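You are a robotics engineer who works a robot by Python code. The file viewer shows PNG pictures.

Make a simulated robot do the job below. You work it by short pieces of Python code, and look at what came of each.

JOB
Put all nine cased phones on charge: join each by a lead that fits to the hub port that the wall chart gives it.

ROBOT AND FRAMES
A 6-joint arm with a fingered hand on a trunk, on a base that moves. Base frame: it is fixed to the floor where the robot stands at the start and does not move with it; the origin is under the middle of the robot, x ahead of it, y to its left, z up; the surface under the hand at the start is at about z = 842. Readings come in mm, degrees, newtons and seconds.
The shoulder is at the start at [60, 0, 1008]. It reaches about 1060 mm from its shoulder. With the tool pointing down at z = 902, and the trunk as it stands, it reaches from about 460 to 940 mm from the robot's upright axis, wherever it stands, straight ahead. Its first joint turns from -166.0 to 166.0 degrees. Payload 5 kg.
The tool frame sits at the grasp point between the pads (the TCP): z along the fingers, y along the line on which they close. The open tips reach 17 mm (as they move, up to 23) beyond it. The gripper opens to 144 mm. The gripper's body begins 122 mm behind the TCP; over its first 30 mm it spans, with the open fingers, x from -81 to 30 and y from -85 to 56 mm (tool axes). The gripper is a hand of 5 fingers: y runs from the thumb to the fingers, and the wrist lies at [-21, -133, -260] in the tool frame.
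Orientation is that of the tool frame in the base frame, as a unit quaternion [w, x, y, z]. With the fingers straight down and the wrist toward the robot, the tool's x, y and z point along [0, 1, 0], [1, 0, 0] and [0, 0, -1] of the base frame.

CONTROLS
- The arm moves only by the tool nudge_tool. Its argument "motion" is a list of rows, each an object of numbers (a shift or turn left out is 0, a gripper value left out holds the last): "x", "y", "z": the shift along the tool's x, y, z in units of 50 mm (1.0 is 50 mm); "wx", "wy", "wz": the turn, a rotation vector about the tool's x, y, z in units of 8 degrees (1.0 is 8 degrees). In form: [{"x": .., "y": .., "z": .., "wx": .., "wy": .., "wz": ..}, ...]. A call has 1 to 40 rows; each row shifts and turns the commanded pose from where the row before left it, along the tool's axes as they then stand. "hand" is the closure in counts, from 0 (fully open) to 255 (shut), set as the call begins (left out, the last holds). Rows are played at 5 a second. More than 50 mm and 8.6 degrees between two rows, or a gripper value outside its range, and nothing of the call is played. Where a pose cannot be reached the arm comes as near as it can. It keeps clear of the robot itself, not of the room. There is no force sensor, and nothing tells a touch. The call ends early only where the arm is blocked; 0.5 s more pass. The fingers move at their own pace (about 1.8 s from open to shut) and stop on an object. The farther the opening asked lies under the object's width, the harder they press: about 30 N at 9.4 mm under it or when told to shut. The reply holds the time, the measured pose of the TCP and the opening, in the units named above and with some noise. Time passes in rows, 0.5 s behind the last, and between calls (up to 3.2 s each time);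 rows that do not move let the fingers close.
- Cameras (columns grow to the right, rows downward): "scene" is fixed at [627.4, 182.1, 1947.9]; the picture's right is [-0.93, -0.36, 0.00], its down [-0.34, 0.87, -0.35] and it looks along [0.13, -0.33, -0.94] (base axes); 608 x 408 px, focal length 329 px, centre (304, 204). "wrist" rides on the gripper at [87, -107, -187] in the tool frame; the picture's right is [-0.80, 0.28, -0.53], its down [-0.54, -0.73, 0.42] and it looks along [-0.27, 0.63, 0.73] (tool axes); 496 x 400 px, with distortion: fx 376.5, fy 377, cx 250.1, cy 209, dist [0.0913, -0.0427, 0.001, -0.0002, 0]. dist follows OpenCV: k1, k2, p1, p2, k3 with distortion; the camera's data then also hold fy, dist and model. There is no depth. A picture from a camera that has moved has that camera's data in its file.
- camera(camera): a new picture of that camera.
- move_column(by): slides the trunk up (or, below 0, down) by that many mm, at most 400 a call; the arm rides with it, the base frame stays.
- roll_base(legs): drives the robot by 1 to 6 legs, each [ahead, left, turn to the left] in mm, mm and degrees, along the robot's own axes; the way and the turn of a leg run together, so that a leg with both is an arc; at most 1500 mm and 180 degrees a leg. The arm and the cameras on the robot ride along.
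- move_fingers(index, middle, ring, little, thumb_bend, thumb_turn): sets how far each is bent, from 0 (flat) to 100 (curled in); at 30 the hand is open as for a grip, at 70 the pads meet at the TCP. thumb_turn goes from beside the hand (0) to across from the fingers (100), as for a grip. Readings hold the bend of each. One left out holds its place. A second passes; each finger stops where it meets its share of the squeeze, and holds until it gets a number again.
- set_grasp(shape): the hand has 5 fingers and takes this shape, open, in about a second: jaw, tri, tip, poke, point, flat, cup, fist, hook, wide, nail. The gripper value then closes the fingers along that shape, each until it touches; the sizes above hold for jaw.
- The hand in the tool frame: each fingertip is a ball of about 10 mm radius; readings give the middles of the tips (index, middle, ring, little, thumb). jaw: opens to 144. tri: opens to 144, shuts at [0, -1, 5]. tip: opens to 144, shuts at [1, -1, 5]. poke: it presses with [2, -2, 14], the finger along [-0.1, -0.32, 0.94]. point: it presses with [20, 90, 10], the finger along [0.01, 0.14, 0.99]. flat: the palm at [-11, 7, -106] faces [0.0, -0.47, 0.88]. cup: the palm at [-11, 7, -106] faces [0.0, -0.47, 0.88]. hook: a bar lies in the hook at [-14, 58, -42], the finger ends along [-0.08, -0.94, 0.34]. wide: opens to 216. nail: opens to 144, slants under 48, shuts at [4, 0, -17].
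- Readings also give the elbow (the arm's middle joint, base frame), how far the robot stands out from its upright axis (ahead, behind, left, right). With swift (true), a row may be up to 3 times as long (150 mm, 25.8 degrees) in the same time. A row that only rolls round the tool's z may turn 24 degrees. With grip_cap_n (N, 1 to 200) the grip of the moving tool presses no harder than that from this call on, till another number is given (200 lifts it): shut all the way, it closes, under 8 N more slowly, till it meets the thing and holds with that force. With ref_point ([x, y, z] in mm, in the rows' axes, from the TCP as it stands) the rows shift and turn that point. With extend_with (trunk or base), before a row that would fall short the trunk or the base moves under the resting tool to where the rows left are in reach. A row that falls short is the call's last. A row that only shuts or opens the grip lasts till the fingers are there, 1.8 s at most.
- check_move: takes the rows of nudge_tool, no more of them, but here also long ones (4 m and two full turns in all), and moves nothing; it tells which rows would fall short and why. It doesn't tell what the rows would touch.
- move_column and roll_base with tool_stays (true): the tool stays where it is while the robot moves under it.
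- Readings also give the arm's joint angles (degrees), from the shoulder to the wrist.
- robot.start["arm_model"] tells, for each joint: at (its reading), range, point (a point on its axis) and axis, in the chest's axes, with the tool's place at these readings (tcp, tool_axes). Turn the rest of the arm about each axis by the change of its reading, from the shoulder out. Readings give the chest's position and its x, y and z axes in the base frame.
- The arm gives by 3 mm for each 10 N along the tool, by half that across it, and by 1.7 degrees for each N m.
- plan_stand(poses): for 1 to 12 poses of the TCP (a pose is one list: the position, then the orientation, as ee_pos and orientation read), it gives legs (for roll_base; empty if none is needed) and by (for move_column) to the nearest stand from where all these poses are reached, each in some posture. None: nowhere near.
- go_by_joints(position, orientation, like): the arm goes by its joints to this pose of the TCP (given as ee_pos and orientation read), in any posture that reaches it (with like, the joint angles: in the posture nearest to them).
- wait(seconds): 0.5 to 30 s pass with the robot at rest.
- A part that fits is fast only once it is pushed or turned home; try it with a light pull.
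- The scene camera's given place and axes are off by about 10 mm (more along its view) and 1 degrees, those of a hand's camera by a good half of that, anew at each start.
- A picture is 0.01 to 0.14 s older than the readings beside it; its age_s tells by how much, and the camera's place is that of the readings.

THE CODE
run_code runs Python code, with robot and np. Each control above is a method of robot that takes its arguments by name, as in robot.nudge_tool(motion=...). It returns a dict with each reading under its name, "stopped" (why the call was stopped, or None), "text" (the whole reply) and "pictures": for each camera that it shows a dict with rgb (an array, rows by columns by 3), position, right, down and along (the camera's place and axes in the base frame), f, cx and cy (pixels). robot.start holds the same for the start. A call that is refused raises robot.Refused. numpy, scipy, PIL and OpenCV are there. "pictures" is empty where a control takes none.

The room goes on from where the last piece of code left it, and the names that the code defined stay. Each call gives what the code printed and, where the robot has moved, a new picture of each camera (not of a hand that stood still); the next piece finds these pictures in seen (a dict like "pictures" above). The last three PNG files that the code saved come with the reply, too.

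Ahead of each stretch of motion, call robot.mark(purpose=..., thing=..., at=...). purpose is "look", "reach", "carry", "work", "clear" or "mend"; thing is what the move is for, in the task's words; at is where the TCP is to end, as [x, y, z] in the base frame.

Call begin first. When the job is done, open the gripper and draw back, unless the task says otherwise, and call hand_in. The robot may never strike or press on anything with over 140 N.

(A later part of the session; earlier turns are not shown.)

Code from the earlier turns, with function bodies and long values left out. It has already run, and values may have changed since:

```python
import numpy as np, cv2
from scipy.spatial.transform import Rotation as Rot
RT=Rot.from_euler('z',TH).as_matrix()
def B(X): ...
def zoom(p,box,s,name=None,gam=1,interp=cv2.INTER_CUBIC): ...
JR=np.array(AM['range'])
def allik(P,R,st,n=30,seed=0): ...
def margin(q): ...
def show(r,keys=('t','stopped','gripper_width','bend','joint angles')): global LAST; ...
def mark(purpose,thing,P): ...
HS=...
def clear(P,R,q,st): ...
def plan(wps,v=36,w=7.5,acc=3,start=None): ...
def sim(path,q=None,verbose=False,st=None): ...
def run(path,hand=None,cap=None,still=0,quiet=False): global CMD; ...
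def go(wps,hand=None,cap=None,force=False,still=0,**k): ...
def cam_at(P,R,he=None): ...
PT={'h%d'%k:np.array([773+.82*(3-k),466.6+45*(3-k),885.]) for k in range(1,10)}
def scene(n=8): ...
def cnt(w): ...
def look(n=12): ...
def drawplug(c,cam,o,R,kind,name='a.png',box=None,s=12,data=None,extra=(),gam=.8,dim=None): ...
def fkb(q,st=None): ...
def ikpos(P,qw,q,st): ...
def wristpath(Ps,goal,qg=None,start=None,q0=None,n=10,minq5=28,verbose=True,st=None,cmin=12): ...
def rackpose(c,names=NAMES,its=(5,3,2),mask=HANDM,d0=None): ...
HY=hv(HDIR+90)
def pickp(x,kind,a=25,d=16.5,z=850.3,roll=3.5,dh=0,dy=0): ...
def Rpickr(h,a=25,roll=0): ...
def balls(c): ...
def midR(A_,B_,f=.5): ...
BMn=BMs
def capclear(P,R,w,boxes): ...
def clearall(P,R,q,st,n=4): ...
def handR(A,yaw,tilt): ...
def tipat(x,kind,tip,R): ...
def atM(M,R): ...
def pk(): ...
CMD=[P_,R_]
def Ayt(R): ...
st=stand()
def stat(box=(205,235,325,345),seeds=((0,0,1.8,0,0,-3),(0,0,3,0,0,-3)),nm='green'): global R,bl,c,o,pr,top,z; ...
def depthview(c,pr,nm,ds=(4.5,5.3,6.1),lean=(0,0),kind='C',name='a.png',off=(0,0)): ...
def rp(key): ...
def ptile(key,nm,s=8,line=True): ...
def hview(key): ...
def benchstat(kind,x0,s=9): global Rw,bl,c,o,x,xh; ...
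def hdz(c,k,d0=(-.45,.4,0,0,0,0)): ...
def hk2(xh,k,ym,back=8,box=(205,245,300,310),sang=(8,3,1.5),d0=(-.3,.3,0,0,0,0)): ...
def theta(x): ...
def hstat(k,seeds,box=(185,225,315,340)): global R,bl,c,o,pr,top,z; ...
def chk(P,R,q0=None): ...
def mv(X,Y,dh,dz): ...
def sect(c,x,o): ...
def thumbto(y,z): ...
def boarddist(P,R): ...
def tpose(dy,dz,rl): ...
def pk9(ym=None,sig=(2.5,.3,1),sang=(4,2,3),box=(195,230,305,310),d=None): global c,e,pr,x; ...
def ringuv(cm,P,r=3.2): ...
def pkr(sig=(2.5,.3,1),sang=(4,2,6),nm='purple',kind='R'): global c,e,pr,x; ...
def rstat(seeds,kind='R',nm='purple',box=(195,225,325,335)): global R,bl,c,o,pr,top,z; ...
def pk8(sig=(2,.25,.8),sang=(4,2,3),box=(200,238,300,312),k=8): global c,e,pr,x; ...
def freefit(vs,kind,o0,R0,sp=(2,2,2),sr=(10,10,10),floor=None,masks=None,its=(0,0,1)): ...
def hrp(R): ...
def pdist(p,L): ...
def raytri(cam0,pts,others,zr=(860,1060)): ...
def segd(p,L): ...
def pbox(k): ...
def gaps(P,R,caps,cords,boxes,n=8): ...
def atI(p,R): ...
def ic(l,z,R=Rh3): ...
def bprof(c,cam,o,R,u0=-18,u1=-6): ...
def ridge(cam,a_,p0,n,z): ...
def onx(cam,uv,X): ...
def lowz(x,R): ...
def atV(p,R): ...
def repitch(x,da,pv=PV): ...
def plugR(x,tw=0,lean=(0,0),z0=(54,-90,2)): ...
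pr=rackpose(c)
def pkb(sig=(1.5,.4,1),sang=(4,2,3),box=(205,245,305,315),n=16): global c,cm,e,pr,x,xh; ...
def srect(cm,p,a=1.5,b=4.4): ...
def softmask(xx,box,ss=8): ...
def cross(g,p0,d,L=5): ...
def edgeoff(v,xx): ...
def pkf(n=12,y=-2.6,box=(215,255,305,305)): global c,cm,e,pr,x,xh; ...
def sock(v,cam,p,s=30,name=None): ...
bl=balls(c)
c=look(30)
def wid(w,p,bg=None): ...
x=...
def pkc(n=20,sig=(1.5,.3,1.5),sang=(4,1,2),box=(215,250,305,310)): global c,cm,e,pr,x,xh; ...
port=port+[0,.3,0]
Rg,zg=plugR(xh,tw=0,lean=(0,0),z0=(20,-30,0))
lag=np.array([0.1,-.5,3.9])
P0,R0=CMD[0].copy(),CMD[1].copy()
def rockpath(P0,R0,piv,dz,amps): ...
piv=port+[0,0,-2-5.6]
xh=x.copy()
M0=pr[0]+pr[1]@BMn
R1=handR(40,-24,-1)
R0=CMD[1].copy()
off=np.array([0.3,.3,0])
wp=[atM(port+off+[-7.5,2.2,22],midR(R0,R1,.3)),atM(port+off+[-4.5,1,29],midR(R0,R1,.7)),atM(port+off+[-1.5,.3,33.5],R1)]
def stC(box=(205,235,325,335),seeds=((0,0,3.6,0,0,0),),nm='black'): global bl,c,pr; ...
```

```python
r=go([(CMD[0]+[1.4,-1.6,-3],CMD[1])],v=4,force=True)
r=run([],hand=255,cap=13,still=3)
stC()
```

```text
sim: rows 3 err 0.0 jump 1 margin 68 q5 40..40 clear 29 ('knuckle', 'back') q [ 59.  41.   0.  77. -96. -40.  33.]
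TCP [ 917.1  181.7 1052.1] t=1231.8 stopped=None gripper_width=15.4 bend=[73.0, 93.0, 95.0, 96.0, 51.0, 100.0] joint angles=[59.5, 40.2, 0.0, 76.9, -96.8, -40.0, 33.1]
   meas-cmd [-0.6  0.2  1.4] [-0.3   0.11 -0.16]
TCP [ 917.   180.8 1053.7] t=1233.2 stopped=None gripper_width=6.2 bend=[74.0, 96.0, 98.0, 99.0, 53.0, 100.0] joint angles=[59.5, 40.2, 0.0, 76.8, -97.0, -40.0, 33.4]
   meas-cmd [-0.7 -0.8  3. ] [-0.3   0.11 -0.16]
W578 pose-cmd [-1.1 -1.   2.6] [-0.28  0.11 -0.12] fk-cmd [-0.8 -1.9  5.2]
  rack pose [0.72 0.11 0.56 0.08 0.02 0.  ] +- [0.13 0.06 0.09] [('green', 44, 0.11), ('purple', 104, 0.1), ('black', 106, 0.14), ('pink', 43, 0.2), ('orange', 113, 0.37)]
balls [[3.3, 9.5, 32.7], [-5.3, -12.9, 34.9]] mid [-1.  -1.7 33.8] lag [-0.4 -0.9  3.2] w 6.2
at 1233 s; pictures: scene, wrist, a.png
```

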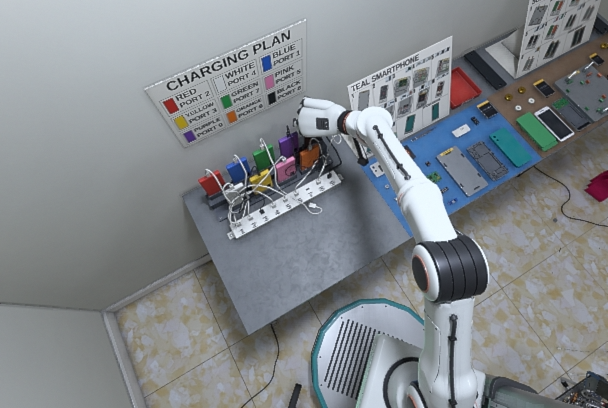

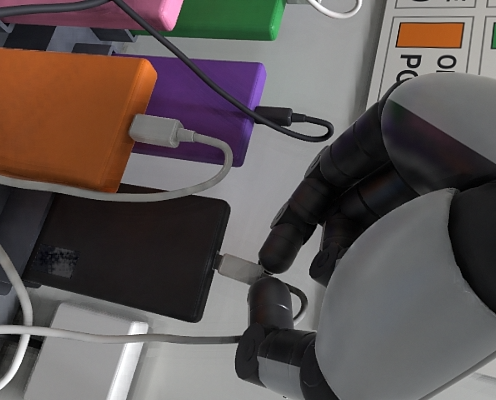

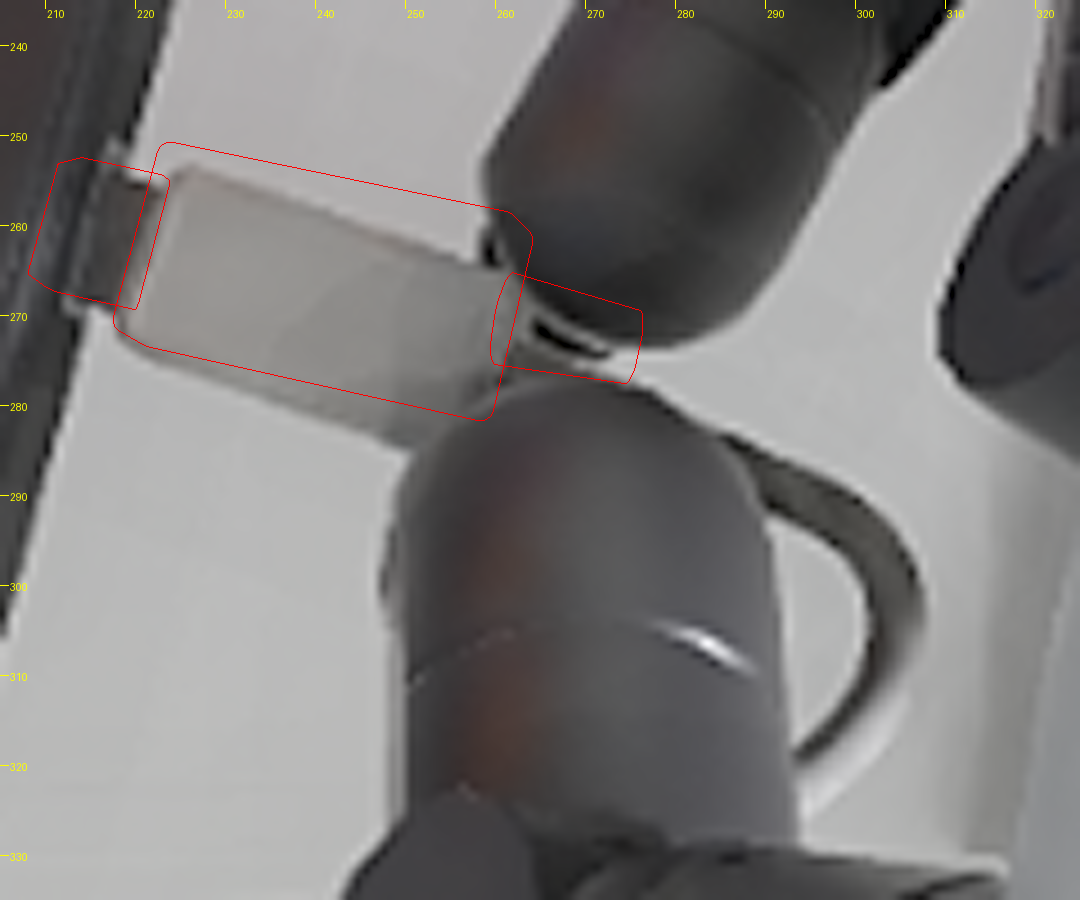

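```python
P0=CMD[0].copy(); R0=CMD[1].copy()
r=run([(P0+d,R0) for d in np.array([[0,1.5,-.6],[0,3,-1.5],[0,3.5,-3],[0,3.5,-5]])],still=1)
stC(seeds=((0,0,2.5),))
```

```text
TCP [ 916.9  183.3 1053.3] t=1234.3 stopped=None gripper_width=6.3 bend=[75.0, 96.0, 98.0, 99.0, 53.0, 100.0] joint angles=[59.1, 40.1, 0.0, 77.2, -96.5, -39.5, 32.7]
   meas-cmd [-0.9 -1.7  7.6] [-0.22 -0.14 -0.25]
W579 pose-cmd [-1.  -1.3  7.4] [-0.23 -0.07 -0.19] fk-cmd [-0.  -0.7  9.1]
  rack pose [ 0.85  0.8  -0.01  0.05  0.02 -0.  ] +- [0.12 0.06 0.08] [('green', 45, 0.09), ('purple', 106, 0.1), ('black', 106, 0.14), ('pink', 42, 0.14), ('orange', 117, 0.24)]
balls [[3.3, 13.0, 31.9], [-5.5, -8.7, 35.8]] mid [-1.1  2.2 33.9] lag [-0.2 -0.5  7.4] w 6.3
at 1234 s; pictures: scene, wrist, a.png
```

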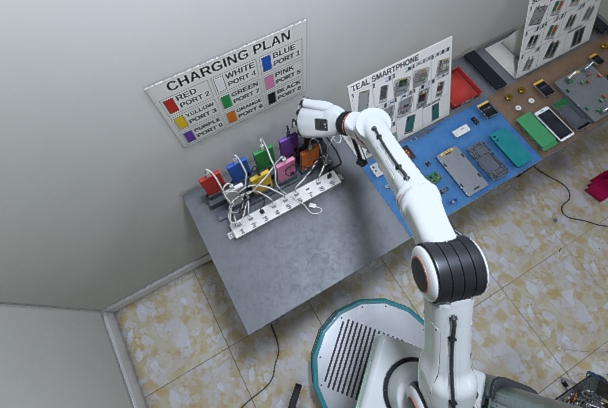

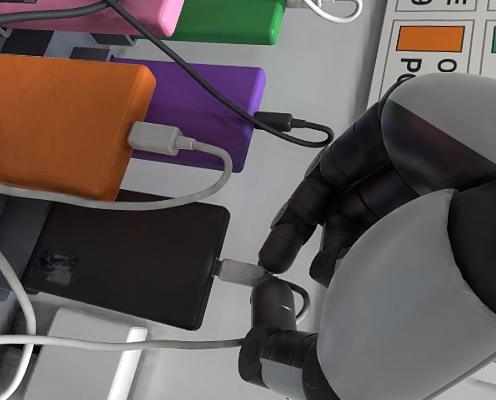

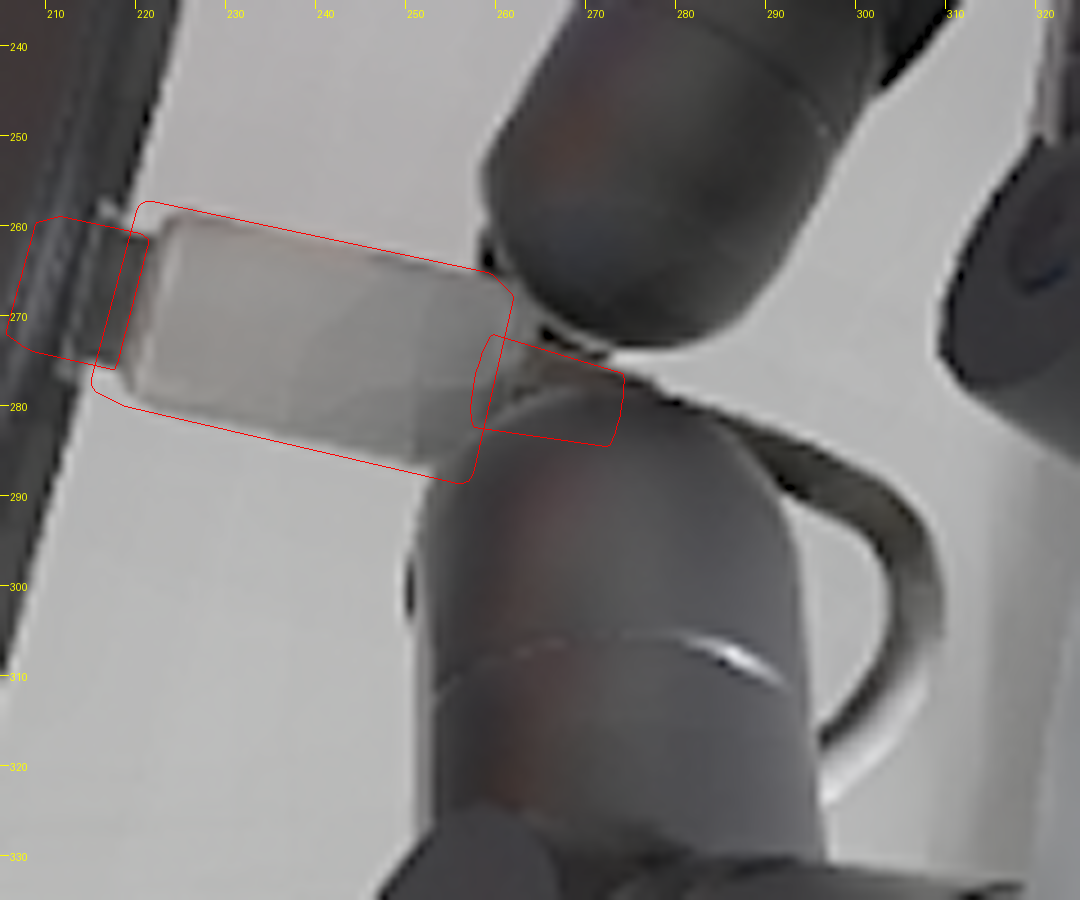

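```python
P0=CMD[0].copy(); R0=CMD[1].copy()
r=run([(P0+d,R0) for d in np.array([[-1.2,-.8,-.7],[-2.4,-1,-1.4],[-2.6,-2,-2.1],[-1.4,-2.4,-2.8],[-.4,-1.4,-3.5],[-1.4,-.4,-4.2],[-1.6,-1.2,-5]])],still=1)
stC(seeds=((0,0,1),))
```

```text
TCP [ 914.9  182.4 1048.9] t=1236.0 stopped=None gripper_width=6.6 bend=[74.0, 96.0, 98.0, 99.0, 52.0, 100.0] joint angles=[59.4, 40.2, 0.0, 77.8, -95.7, -39.5, 31.5]
   meas-cmd [-1.3 -1.5  8.2] [-0.27 -0.09 -0.11]
W580 pose-cmd [-1.5 -2.1  8.2] [-0.28 -0.07 -0.15] fk-cmd [-1.2 -2.5  8.6]
  rack pose [ 0.45  0.46 -0.45  0.04  0.03  0.  ] +- [0.12 0.05 0.08] [('green', 45, 0.11), ('purple', 105, 0.1), ('black', 103, 0.1), ('pink', 42, 0.12), ('orange', 119, 0.32)]
balls [[0.9, 10.9, 27.2], [-7.7, -12.3, 32.0]] mid [-3.4 -0.7 29.6] lag [-1.1 -1.6  7.7] w 6.6
at 1236 s; pictures: scene, wrist, a.png
```

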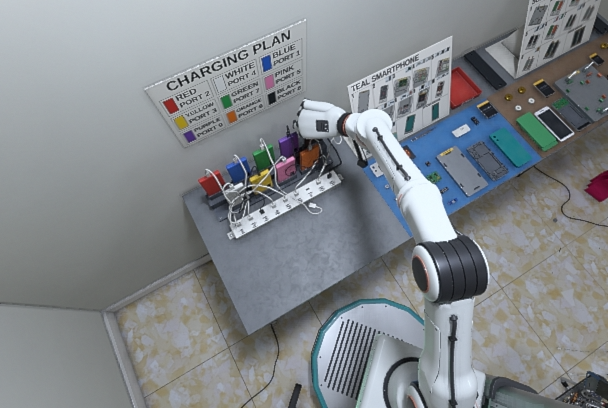

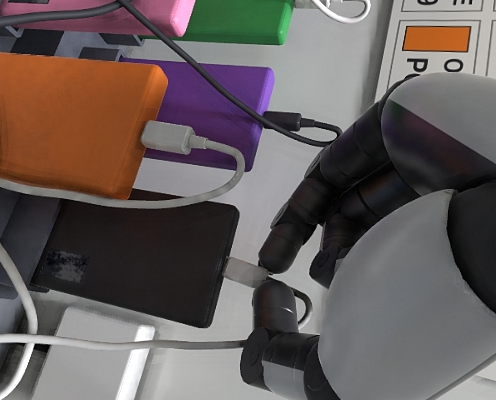

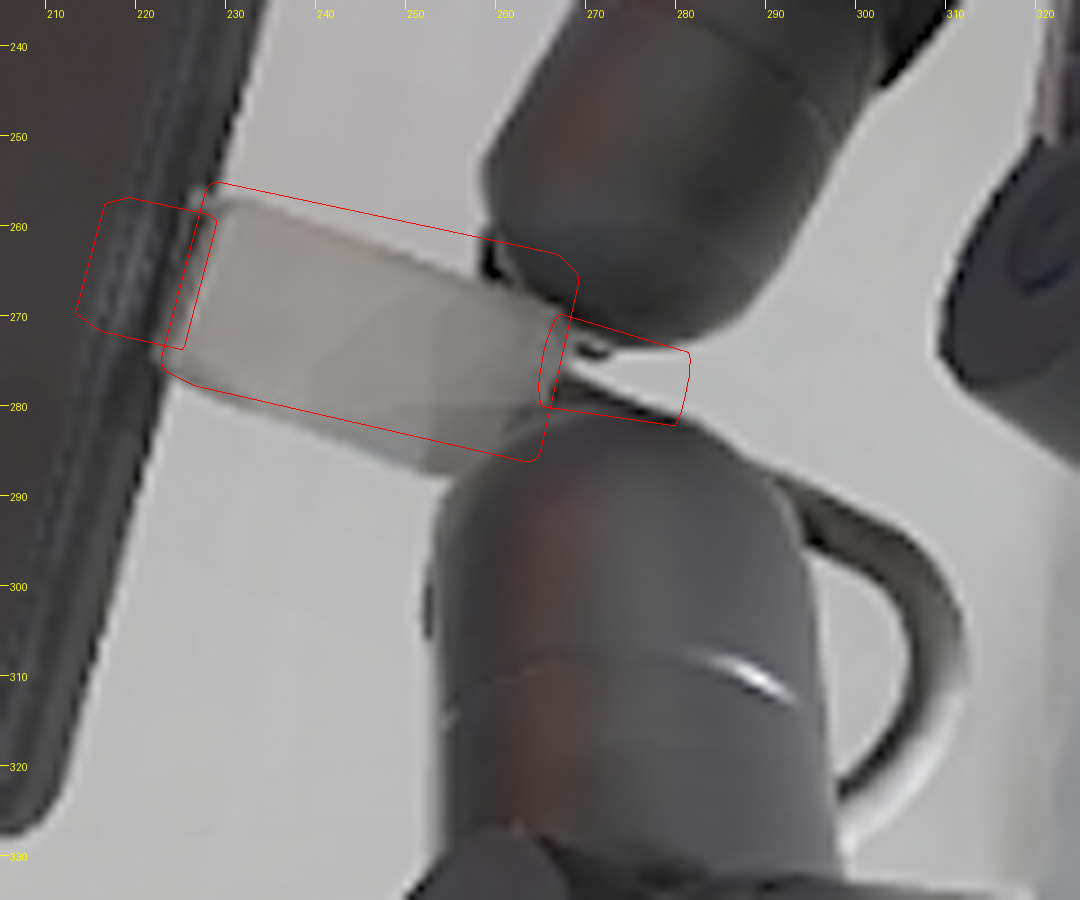

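```python
P0=CMD[0].copy(); R0=CMD[1].copy()
r=run([(P0+d,R0) for d in np.array([[.2,1.4,-.6],[.4,2.8,-1.3],[.8,3.4,-2.0],[.2,3.0,-2.6]])],still=1)
stC(seeds=((0,0,0.3),)); zoom(c,(215,250,255,290),22,'b.png',gam=.6)
```

```text
TCP [ 915.7  184.2 1046.9] t=1237.2 stopped=None gripper_width=7.1 bend=[75.0, 96.0, 98.0, 99.0, 52.0, 100.0] joint angles=[59.1, 40.2, 0.0, 78.0, -95.5, -39.1, 31.2]
   meas-cmd [-0.6 -2.7  8.8] [-0.39 -0.   -0.17]
W581 pose-cmd [-0.9 -2.7  8.9] [-0.43 -0.03 -0.16] fk-cmd [-0.8 -2.4  9.8]
  rack pose [ 0.03  0.75  0.42  0.11 -0.    0.01] +- [0.12 0.05 0.08] [('green', 46, 0.11), ('purple', 106, 0.1), ('black', 105, 0.11), ('pink', 43, 0.21), ('orange', 119, 0.3)]
balls [[1.2, 13.4, 26.2], [-6.3, -8.9, 31.8]] mid [-2.5  2.3 29. ] lag [-0.9 -2.   9.3] w 7.1
at 1237 s; pictures: scene, wrist, a.png, b.png
```

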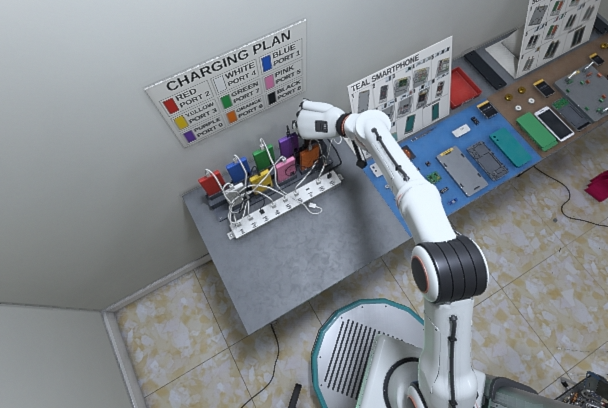

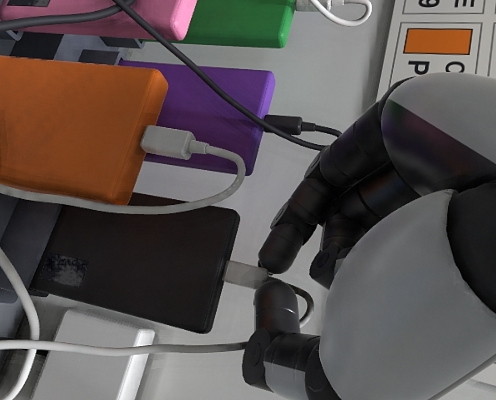

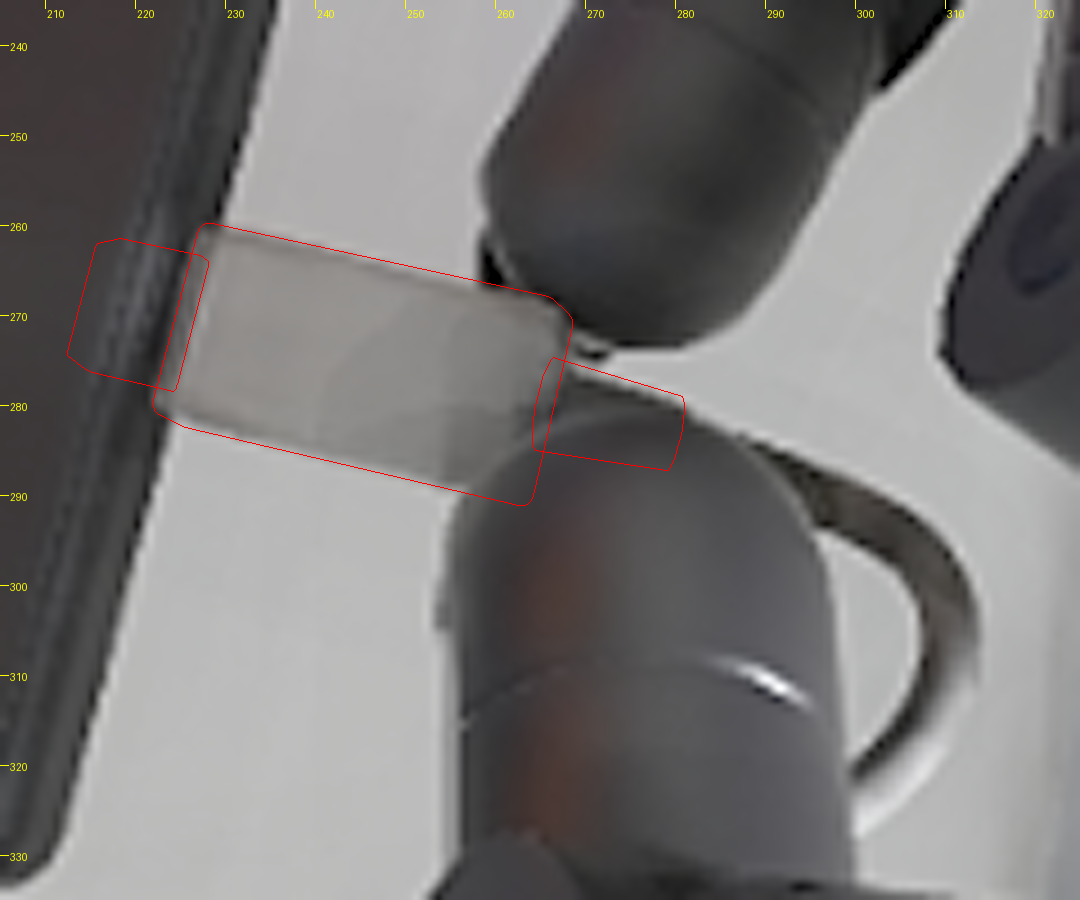

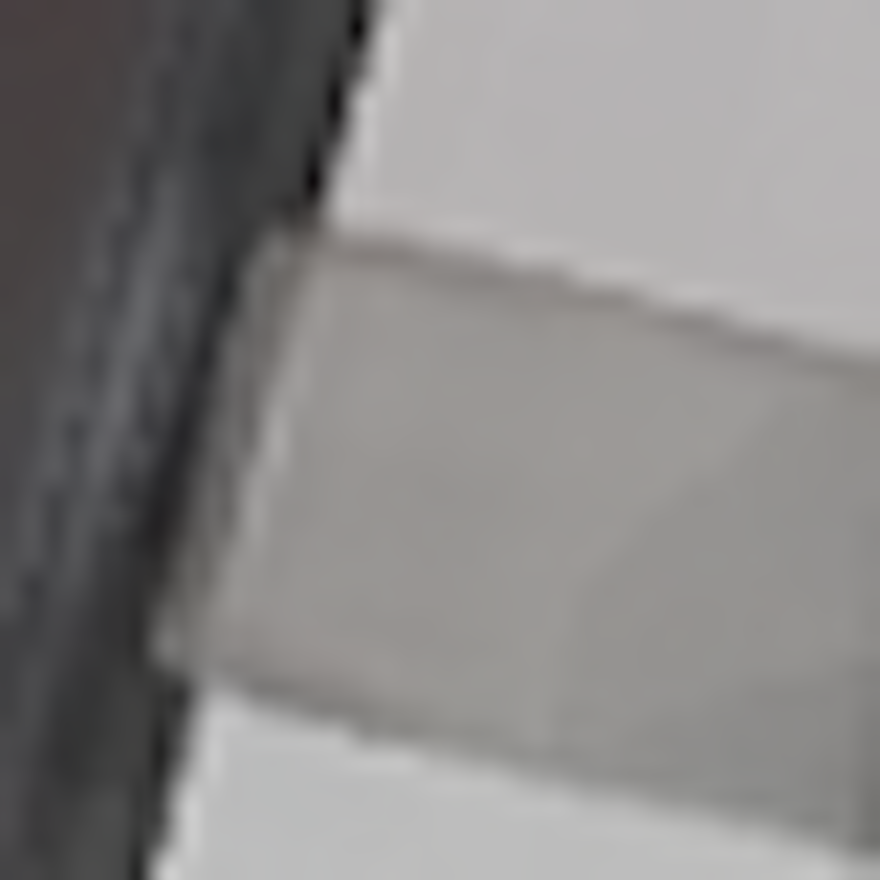

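```python
P0=CMD[0].copy(); R0=CMD[1].copy()
fw=np.array([np.cos(np.radians(-24)),np.sin(np.radians(-24)),0])
mark('clear','USB-C plug in the black phone',P0+[0,-2,9]-fw*30+[0,0,10])
r=run([(P0+d,R0) for d in np.array([[0,-.8,3],[0,-1.5,6],[0,-1.8,8]])],cap=7,quiet=True)
r=run([],hand=cnt(19),still=3,quiet=True)
P1=CMD[0].copy()
r=go([(P1-fw*12+[0,0,2],R0),(P1-fw*30+[0,0,10],R0)],v=12,force=True)
stC(seeds=((0,0,0.3),),box=(190,215,290,300)); s_=scene(8); zoom(s_,(190,100,370,250),6,name='b.png',gam=.8)
```

```text
TCP [ 914.   184.  1050.8] t=1238.2 gripper_width=5.7
   meas-cmd [-2.4 -1.1  4.7] [-0.29  0.06 -0.08]
TCP [ 914.3  184.7 1047.6] t=1239.6 gripper_width=19.4
   meas-cmd [-2.1 -0.3  1.5] [-0.18  0.02 -0.09]
  sim: rows 5 err 0.0 jump 3 margin 62 q5 39..40 clear 25 ('knuckle', 'back') q [ 59.  35.   0.  85. -93. -39.  28.]
TCP [ 887.8  195.4 1058.9] t=1241.0 stopped=None gripper_width=19.4 bend=[72.0, 93.0, 95.0, 96.0, 50.0, 100.0] joint angles=[59.1, 34.7, 0.0, 85.2, -93.0, -38.7, 28.0]
   meas-cmd [-1.2 -1.9  2.8] [-0.18  0.02 -0.09]
W582 pose-cmd [-1.4 -2.2  2.6] [-0.18  0.05 -0.07] fk-cmd [-1.  -2.1  4.5]
  rack pose [ 0.63  0.6  -0.15  0.01 -0.02 -0.01] +- [0.14 0.07 0.08] [('green', 56, 0.13), ('purple', 94, 0.14), ('black', 93, 0.14), ('pink', 61, 0.22), ('orange', 106, 0.33)]
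balls [[-19.4, 31.9, 36.7], [-38.2, -3.4, 39.2]] mid [-28.8  14.2  37.9] lag [-0.8 -1.6  2.5] w 19.4
at 1241 s; pictures: scene, wrist, a.png, b.png
```

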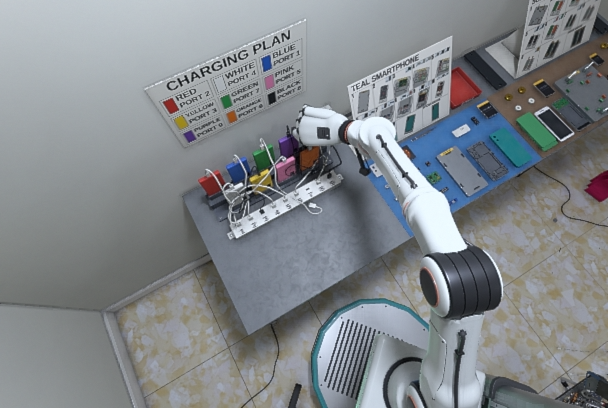

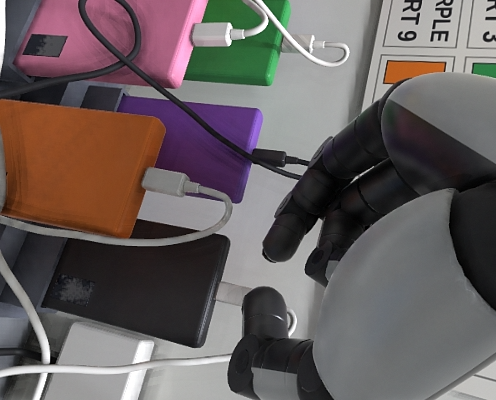

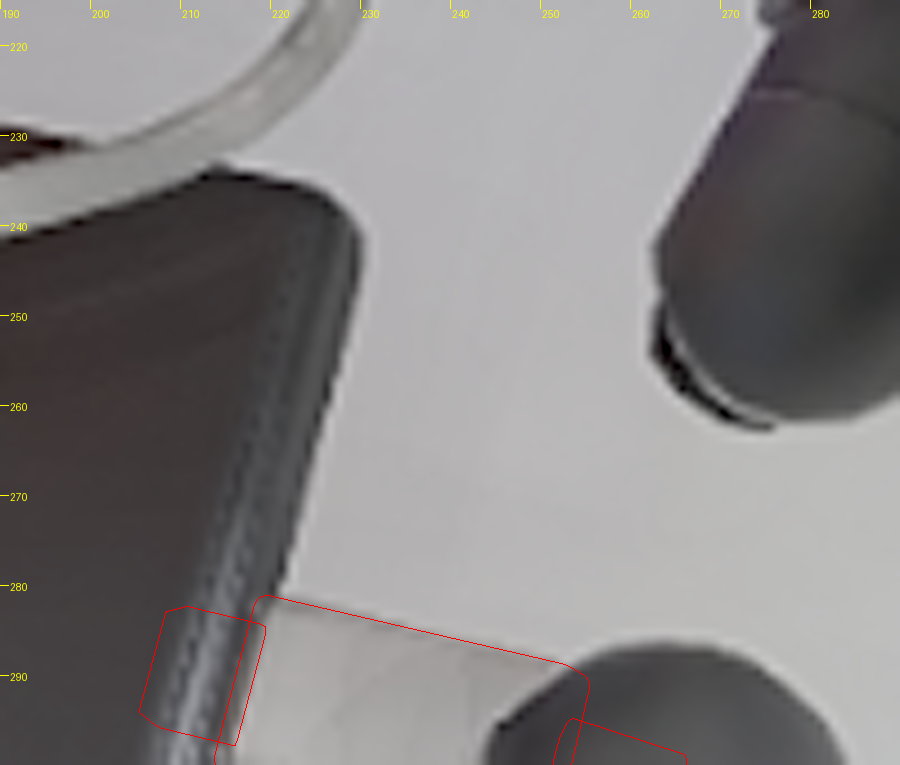

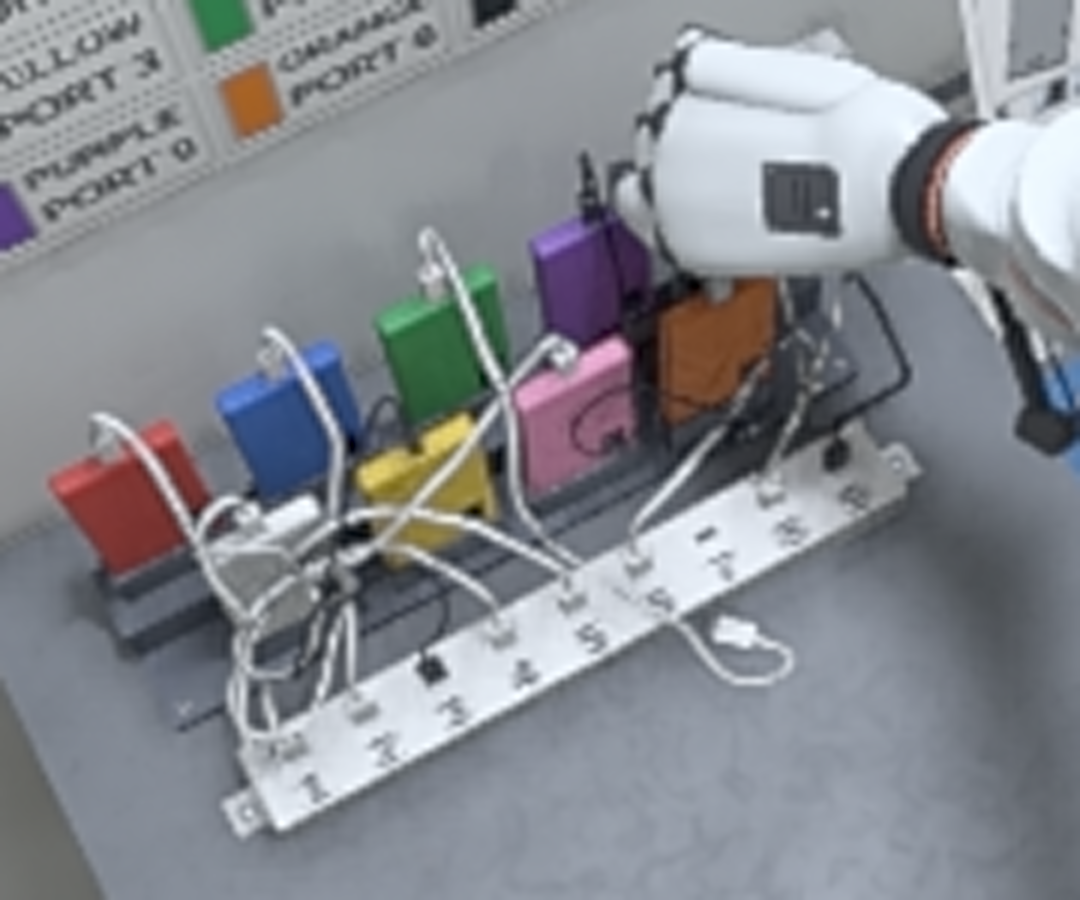

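```python
print(JR if 'JR' in globals() else None, LAST['joint angles'])
print(HS)
for h in (60,40,20,0,-30,-60,-90,-120,-150,-180):
    R=Rpickr(h,30,0); P=np.array([690,295,900.])-R@BMn
    print(h,[(q.round(0).astype(int).tolist(),round(margin(q)),round(clear(P,R,q,st)[0])) for q in allik(P,R,st,24)])
R=handR(25,-15,0); P=atM(PT['h7']+[-8,0,35],R)[0]; print([(q.round(0).astype(int).tolist(),round(margin(q)),clear(P,R,q,st)) for q in allik(P,R,st,24)])
```

```text
[[-164.  164.]
 [ -84.  118.]
 [   0.    0.]
 [   2.  147.]
 [-164.  164.]
 [-164.  164.]
 [-172.  172.]] [59.1, 34.7, 0.0, 85.2, -93.0, -38.7, 28.0]
{'palm': ((-24, -10, -125), 58), 'palm2': ((-21, -65, -185), 50), 'wrist': ((-21, -133, -260), 48), 'cam': ((92, -114, -185), 23), 'curl': ((-58, 15, -68), 14), 'knuckle': ((5, 55, -45), 14), 'thumb': ((0, -55, -90), 24), 'curl2': ((-38, 38, -53), 14)}
60 [([57, 29, 0, 123, 129, 25, -115], 24, 39), ([57, 29, 0, 123, -38, -25, 78], 24, 39)]
40 [([48, 26, 0, 127, 22, -23, 40], 20, 42)]
20 [([39, 27, 0, 126, 74, -33, 17], 21, 52)]
0 [([32, 31, 0, 118, -95, 47, 167], 5, 54), ([32, 31, 0, 118, 109, -47, 12], 29, 54)]
-30 [([27, 41, 0, 100, -74, 73, 158], 14, 54), ([27, 41, 0, 100, 146, -73, 19], 18, 54)]
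-60 [([29, 54, 0, 75, -67, 102, 154], 18, 54)]
-90 [([33, 69, 0, 45, -72, 136, 146], 26, 25), ([33, 69, 0, 46, -150, -136, 68], 14, 25)]
-120 []
-150 []
-180 []
[([58, 40, 0, 116, -35, -64, -38], 31, (30.163460344822624, 'knuckle', 'hub')), ([58, 40, 0, 116, 111, 64, 108], 31, (30.163460344822624, 'knuckle', 'hub'))]
at 1241 s; pictures: none, as the robot has not moved
```

```python
R0=Rpickr(22,30,0); P0=np.array([690,295,880.])-R0@BMn; qa=[q for q in allik(P0,R0,st,24) if q[5]<0][0]
Rg=handR(25,-15,0); Pg=atM(PT['h7']+[-8,0,50],Rg)[0]; QG=allik(Pg,Rg,st,24); print(qa.round(0),[q.round(0) for q in QG])
u0=np.array([np.cos(np.radians(28)),0,np.sin(np.radians(28))])
def hd(v): return int(np.degrees(np.arctan2(v[1],v[0]))),int(np.degrees(np.arcsin(v[2]/np.linalg.norm(v))))
for qg in QG:
    q=qa.copy(); Rp=R0; ang=0; print()
    for f in np.linspace(0,1,11):
        P=P0+(Pg-P0)*f+np.array([-30,0,30])*np.sin(np.pi*f)
        q,e=ikpos(P,qa[4:]+(qg[4:]-qa[4:])*f,q,st); R=fkb(q,st)[1]; ang+=np.degrees(Rot.from_matrix(R@Rp.T).magnitude()); Rp=R
        print(P.round(0),q.round(0),'plug',hd(R@u0),'fingers',hd(R[:,2]),'index',hd(R[:,1]),round(ang),[(d,k) for d,k,_ in clearall(P,R,q,st,2)])
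```

```text
[ 40.  30.   0. 126.  66. -33.  23.] [array([ 58.,  38.,   0., 117., -36., -63., -37.]), array([ 58.,  38.,   0., 117., 110.,  63., 109.])]

[696. 296. 864.] [ 40.  30.   0. 126.  66. -33.  23.] plug (21, 1) fingers (21, -60) index (-68, 0) 0 [(34, ('curl2', 'table')), (35, ('knuckle', 'hub'))]
[695. 295. 878.] [ 40.  28.   0. 128.  56. -36.  17.] plug (34, -4) fingers (16, -64) index (-54, 8) 17 [(48, ('knuckle', 'hub')), (61, ('curl2', 'table'))]
[694. 293. 892.] [ 41.  26.   0. 129.  45. -39.  11.] plug (46, -12) fingers (4, -67) index (-40, 16) 33 [(65, ('knuckle', 'hub')), (75, ('curl2', 'hub'))]
[696. 292. 904.] [ 42.  25.   0. 131.  35. -42.   5.] plug (56, -20) fingers (-10, -67) index (-25, 21) 50 [(80, ('knuckle', 'hub')), (87, ('curl2', 'hub'))]
[700. 291. 913.] [ 44.  24.   0. 132.  25. -45.  -1.] plug (65, -30) fingers (-23, -64) index (-9, 24) 66 [(87, ('knuckle', 'front')), (91, ('knuckle', 'hub'))]
[707. 290. 920.] [ 46.  25.   0. 132.  15. -48.  -7.] plug (73, -40) fingers (-30, -59) index (7, 25) 81 [(84, ('knuckle', 'front')), (95, ('knuckle', 'hub'))]
[717. 289. 924.] [ 48.  26.   0. 131.   5. -51. -13.] plug (80, -50) fingers (-32, -52) index (22, 23) 96 [(81, ('knuckle', 'front')), (92, ('curl2', 'front'))]
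[729. 288. 925.] [ 50.  28.   0. 129.  -5. -54. -19.] plug (87, -61) fingers (-30, -45) index (37, 19) 111 [(78, ('knuckle', 'front')), (83, ('curl2', 'front'))]
[744. 287. 924.] [ 53.  31.   0. 126. -15. -57. -25.] plug (92, -71) fingers (-27, -38) index (50, 14) 126 [(74, ('curl2', 'front')), (75, ('knuckle', 'front'))]
[761. 286. 921.] [ 55.  34.   0. 122. -26. -60. -31.] plug (92, -81) fingers (-22, -31) index (62, 7) 141 [(62, ('knuckle', 'hub')), (62, ('cam', 'table'))]
[778. 285. 917.] [ 58.  38.   0. 117. -36. -63. -37.] plug (-15, -87) fingers (-15, -25) index (74, 0) 156 [(45, ('knuckle', 'hub')), (46, ('cam', 'table'))]

[696. 296. 864.] [ 40.  30.   0. 126.  66. -33.  23.] plug (21, 1) fingers (21, -60) index (-68, 0) 0 [(34, ('curl2', 'table')), (35, ('knuckle', 'hub'))]
[695. 295. 878.] [ 42.  27.   0. 126.  70. -24.  32.] plug (6, 9) fingers (27, -50) index (-80, -14) 21 [(31, ('curl2', 'table')), (37, ('curl', 'table'))]
[694. 293. 892.] [ 44.  25.   0. 126.  75. -14.  41.] plug (-9, 11) fingers (26, -40) index (-93, -30) 42 [(29, ('curl2', 'table')), (39, ('curl', 'table'))]
[696. 292. 904.] [ 47.  23.   0. 126.  79.  -4.  49.] plug (-26, 9) fingers (22, -31) index (-107, -46) 64 [(31, ('curl2', 'table')), (34, ('knuckle', 'table'))]
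[700. 291. 913.] [ 49.  22.   0. 126.  84.   5.  58.] plug (-41, 1) fingers (16, -23) index (-128, -61) 85 [(29, ('knuckle', 'table')), (36, ('curl2', 'table'))]
[707. 290. 920.] [ 52.  23.   0. 126.  88.  15.  66.] plug (-53, -9) fingers (9, -18) index (-172, -71) 106 [(26, ('knuckle', 'table')), (46, ('curl2', 'table'))]
[717. 289. 924.] [ 54.  24.   0. 125.  93.  24.  75.] plug (-63, -23) fingers (2, -16) index (132, -66) 126 [(29, ('knuckle', 'table')), (59, ('curl2', 'table'))]
[729. 288. 925.] [ 55.  27.   0. 123.  97.  34.  84.] plug (-71, -38) fingers (-4, -15) index (106, -51) 147 [(35, ('knuckle', 'table')), (50, ('knuckle', 'hub'))]
[744. 287. 924.] [ 57.  30.   0. 122. 101.  43.  92.] plug (-76, -54) fingers (-10, -17) index (92, -34) 167 [(34, ('knuckle', 'hub')), (46, ('knuckle', 'table'))]
[761. 286. 921.] [ 57.  34.   0. 119. 106.  53. 101.] plug (-78, -71) fingers (-14, -21) index (82, -17) 187 [(31, ('knuckle', 'hub')), (60, ('knuckle', 'table'))]
[778. 285. 917.] [ 58.  38.   0. 117. 110.  63. 109.] plug (-15, -87) fingers (-15, -25) index (74, 0) 207 [(45, ('knuckle', 'hub')), (46, ('cam', 'table'))]
at 1241 s; pictures: none, as the robot has not moved
```

```python
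xg=np.array([723.6,308.4,40,0,0.])
hubbox={'hub':((734.5,170,840),(787,590,870.6))}
for dh in (0,-8,-15,-22):
  for d in (17.5,20):
    P,R=pickp(xg,'A',a=30,d=d,roll=0,dh=dh); print(dh,d,capclear(P,R,23,hubbox),chk(P,R))
P,R=pickp(xg,'A',a=30,d=18,roll=0,dh=-14); Ph=P+[-6,0,34]
W=wristpath([(835,212,1082),(755,240,1050),(705,275,965)],(Ph,R),n=12)
path=plan(W,v=36,w=7.5); sim(path)
obs={'orange plug':((836,205,990),(856,246,1050)),'orange cord':((790,200,900),(846,240,1045)),'plugs':((760,190,870),(800,430,935))}
print(min(capclear(p,r,22,obs)[0] for p,r in path))
```

```text
0 17.5 [(-9.9, 3, 'hub'), (-7.1, 2, 'hub'), (14.0, 5, 'hub')] (25, [47.0, 35.0, 0.0, 122.0, 22.0, -28.0, 43.0], [(-11, ('knuckle', 'hub')), (5, ('curl2', 'table')), (8, ('curl', 'table'))])
0 20 [(-8.1, 3, 'hub'), (-5.2, 2, 'hub'), (15.9, 5, 'hub')] (24, [47.0, 35.0, 0.0, 123.0, 21.0, -29.0, 44.0], [(-10, ('knuckle', 'hub')), (5, ('curl2', 'table')), (8, ('curl', 'table'))])
-8 17.5 [(-4.2, 3, 'hub'), (-2.4, 2, 'hub'), (21.7, 5, 'hub')] (25, [43.0, 35.0, 0.0, 122.0, 42.0, -30.0, 35.0], [(-6, ('knuckle', 'hub')), (5, ('curl2', 'table')), (8, ('curl', 'table'))])
-8 20 [(-2.3, 3, 'hub'), (-0.5, 2, 'hub'), (23.6, 5, 'hub')] (24, [44.0, 35.0, 0.0, 123.0, 41.0, -31.0, 35.0], [(-4, ('knuckle', 'hub')), (5, ('curl2', 'table')), (8, ('curl', 'table'))])
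-15 17.5 [(0.5, 3, 'hub'), (1.9, 2, 'hub'), (23.7, 0, 'hub')] (25, [40.0, 36.0, 0.0, 122.0, 58.0, -33.0, 28.0], [(1, ('knuckle', 'hub')), (5, ('curl2', 'table')), (8, ('curl', 'table'))])
-15 20 [(2.5, 3, 'hub'), (3.9, 2, 'hub'), (25.6, 0, 'hub')] (25, [41.0, 36.0, 0.0, 122.0, 57.0, -33.0, 29.0], [(2, ('knuckle', 'hub')), (5, ('curl2', 'table')), (8, ('curl', 'table'))])
-22 17.5 [(5.1, 3, 'hub'), (6.5, 2, 'hub'), (21.2, 0, 'hub')] (27, [37.0, 37.0, 0.0, 120.0, 73.0, -36.0, 24.0], [(5, ('curl2', 'table')), (7, ('knuckle', 'hub')), (8, ('curl', 'table'))])
-22 20 [(7.0, 3, 'hub'), (8.4, 2, 'hub'), (23.1, 0, 'hub')] (27, [38.0, 36.0, 0.0, 120.0, 72.0, -36.0, 24.0], [(5, ('curl2', 'table')), (8, ('curl', 'table')), (9, ('knuckle', 'hub'))])
  wristpath turn 144 (direct 142) clear 65 (0, 0) [[-33, 43, 9], [-53, 54, 26], [-80, 76, 33], [-106, 100, 29], [-127, 113, 18], [-145, 118, 6]]
  sim: rows 22 err 0.0 jump 9 margin 15 q5 30..39 clear 28 ('knuckle', 'hub') q [ 41.  30.   0. 124.  60. -30.  23.]
(17.1, 0, 'orange plug')
at 1241 s; pictures: none, as the robot has not moved
```

```python
mark('mend','hub plug of the green phone\'s lead (lying on the bench)',Ph)
r=run(path,hand=cnt(24),still=1)
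benchstat('A',xg,s=8)
zoom(c,(0,0,496,400),2,name='b.png',gam=.8)
```

```text
TCP [707.  297.3 870. ] t=1246.1 stopped=None gripper_width=21.9 bend=[72.0, 93.0, 95.0, 96.0, 48.0, 100.0] joint angles=[41.2, 29.3, 0.0, 124.6, 59.1, -29.5, 22.9]
   meas-cmd [-1.7 -1.7  2.1] [0.12 0.14 0.11]
W583 pose-cmd [-1.7 -1.9  2.4] [0.2  0.15 0.14] fk-cmd [-1.4 -2.1  3.2]
   bench fit 52.9 [723.1 308.2  41.9  -2.9  -1. ]
balls in plug frame [[-30.4, 19.8, -38.3], [-19.5, -23.7, -43.4]] [884.4 887.2]
xh [  3.9  -2.8  31.8  31.1 -15.7  -3.5]
at 1246 s; pictures: scene, wrist, a.png, b.png
```

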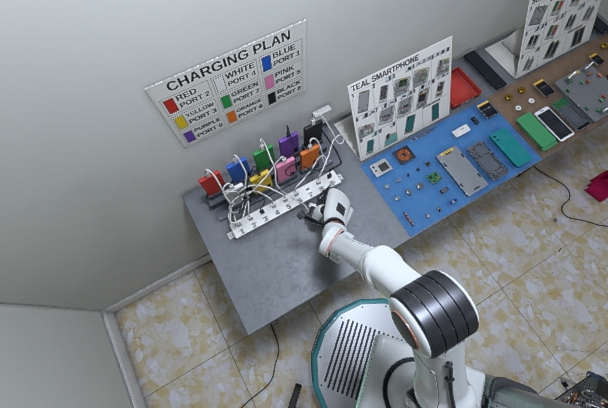

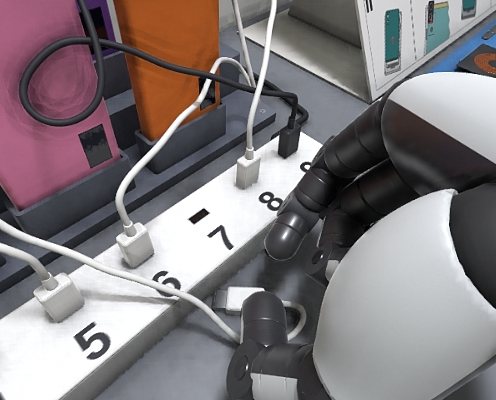

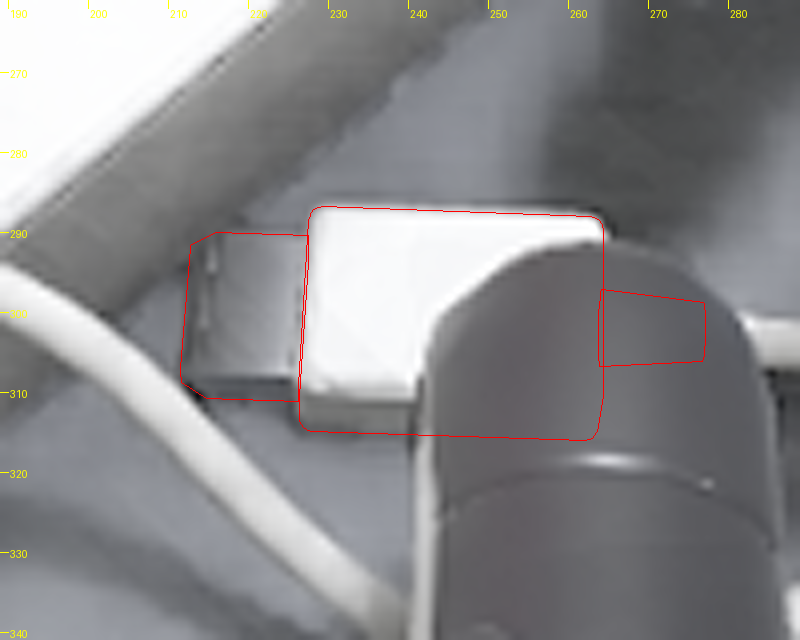

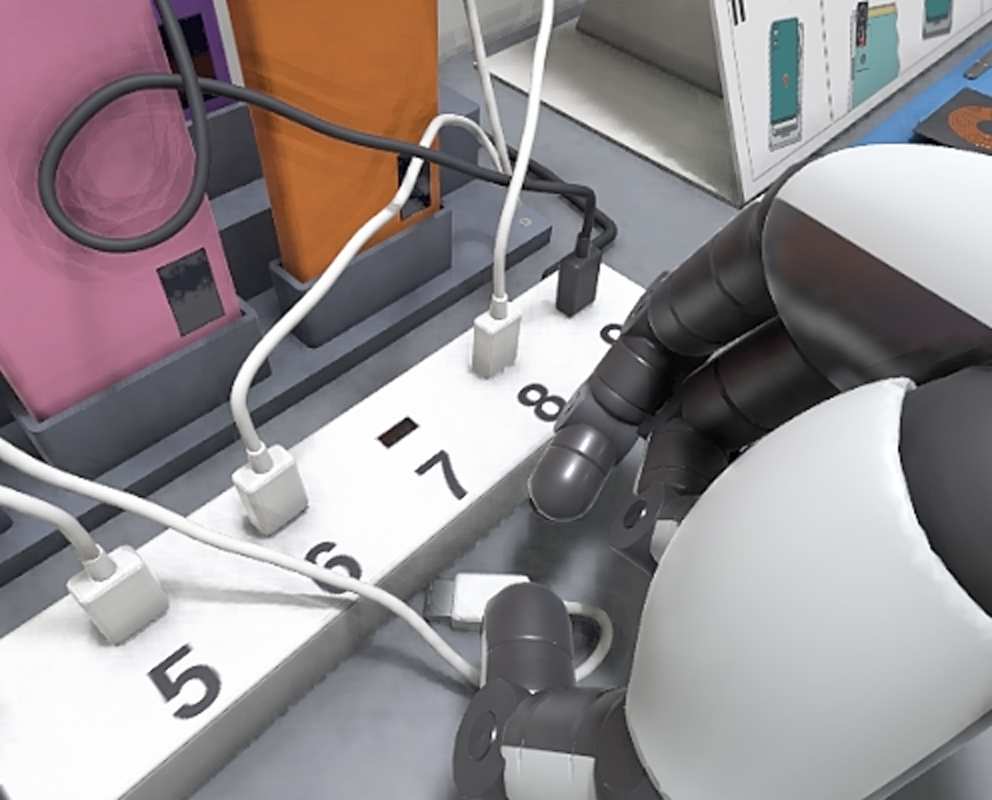

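```python
xg=x.copy(); xg[3:]=0
P,R=pickp(xg,'A',a=30,d=18,z=848.3,roll=0,dh=-17,dy=-1.2); P=P+[1.2,1.5,0]; print(capclear(P+[-1.5,-1.5,2],R,22,hubbox))
mark('mend','hub plug of the green phone\'s lead (pinch it)',P)
r=go([(P+[0,0,14],R),(P,R)],v=9,force=True,still=1)
benchstat('A',xg,s=8)
zoom(c,(150,180,350,400),4,name='b.png',gam=.8)
```

```text
[(2.2, 3, 'hub'), (3.6, 2, 'hub'), (24.8, 0, 'hub')]
  sim: rows 7 err 0.0 jump 2 margin 23 q5 30..33 clear 0 ('knuckle', 'hub') q [ 40.  36.   0. 121.  58. -33.  28.]
TCP [713.7 301.4 836.6] t=1247.7 stopped=None gripper_width=24.7 bend=[72.0, 93.0, 95.0, 96.0, 48.0, 100.0] joint angles=[40.0, 35.2, 0.0, 122.2, 58.5, -33.3, 28.4]
   meas-cmd [-1.6  0.6  4.7] [ 0.07 -0.09 -0.37]
W584 pose-cmd [-2.   0.4  4.4] [ 0.1  -0.11 -0.31] fk-cmd [-1.9 -0.7  4.5]
   bench fit 86.5 [723.4 310.4  46.3  -4.5  -2.4]
balls in plug frame [[-26.4, 17.9, -4.2], [-10.2, -24.0, -11.5]] [851.5 854.8]
xh [ 15.5  -4.2  -0.9  32.8 -21.7  -5.5]
at 1248 s; pictures: scene, wrist, a.png, b.png
```

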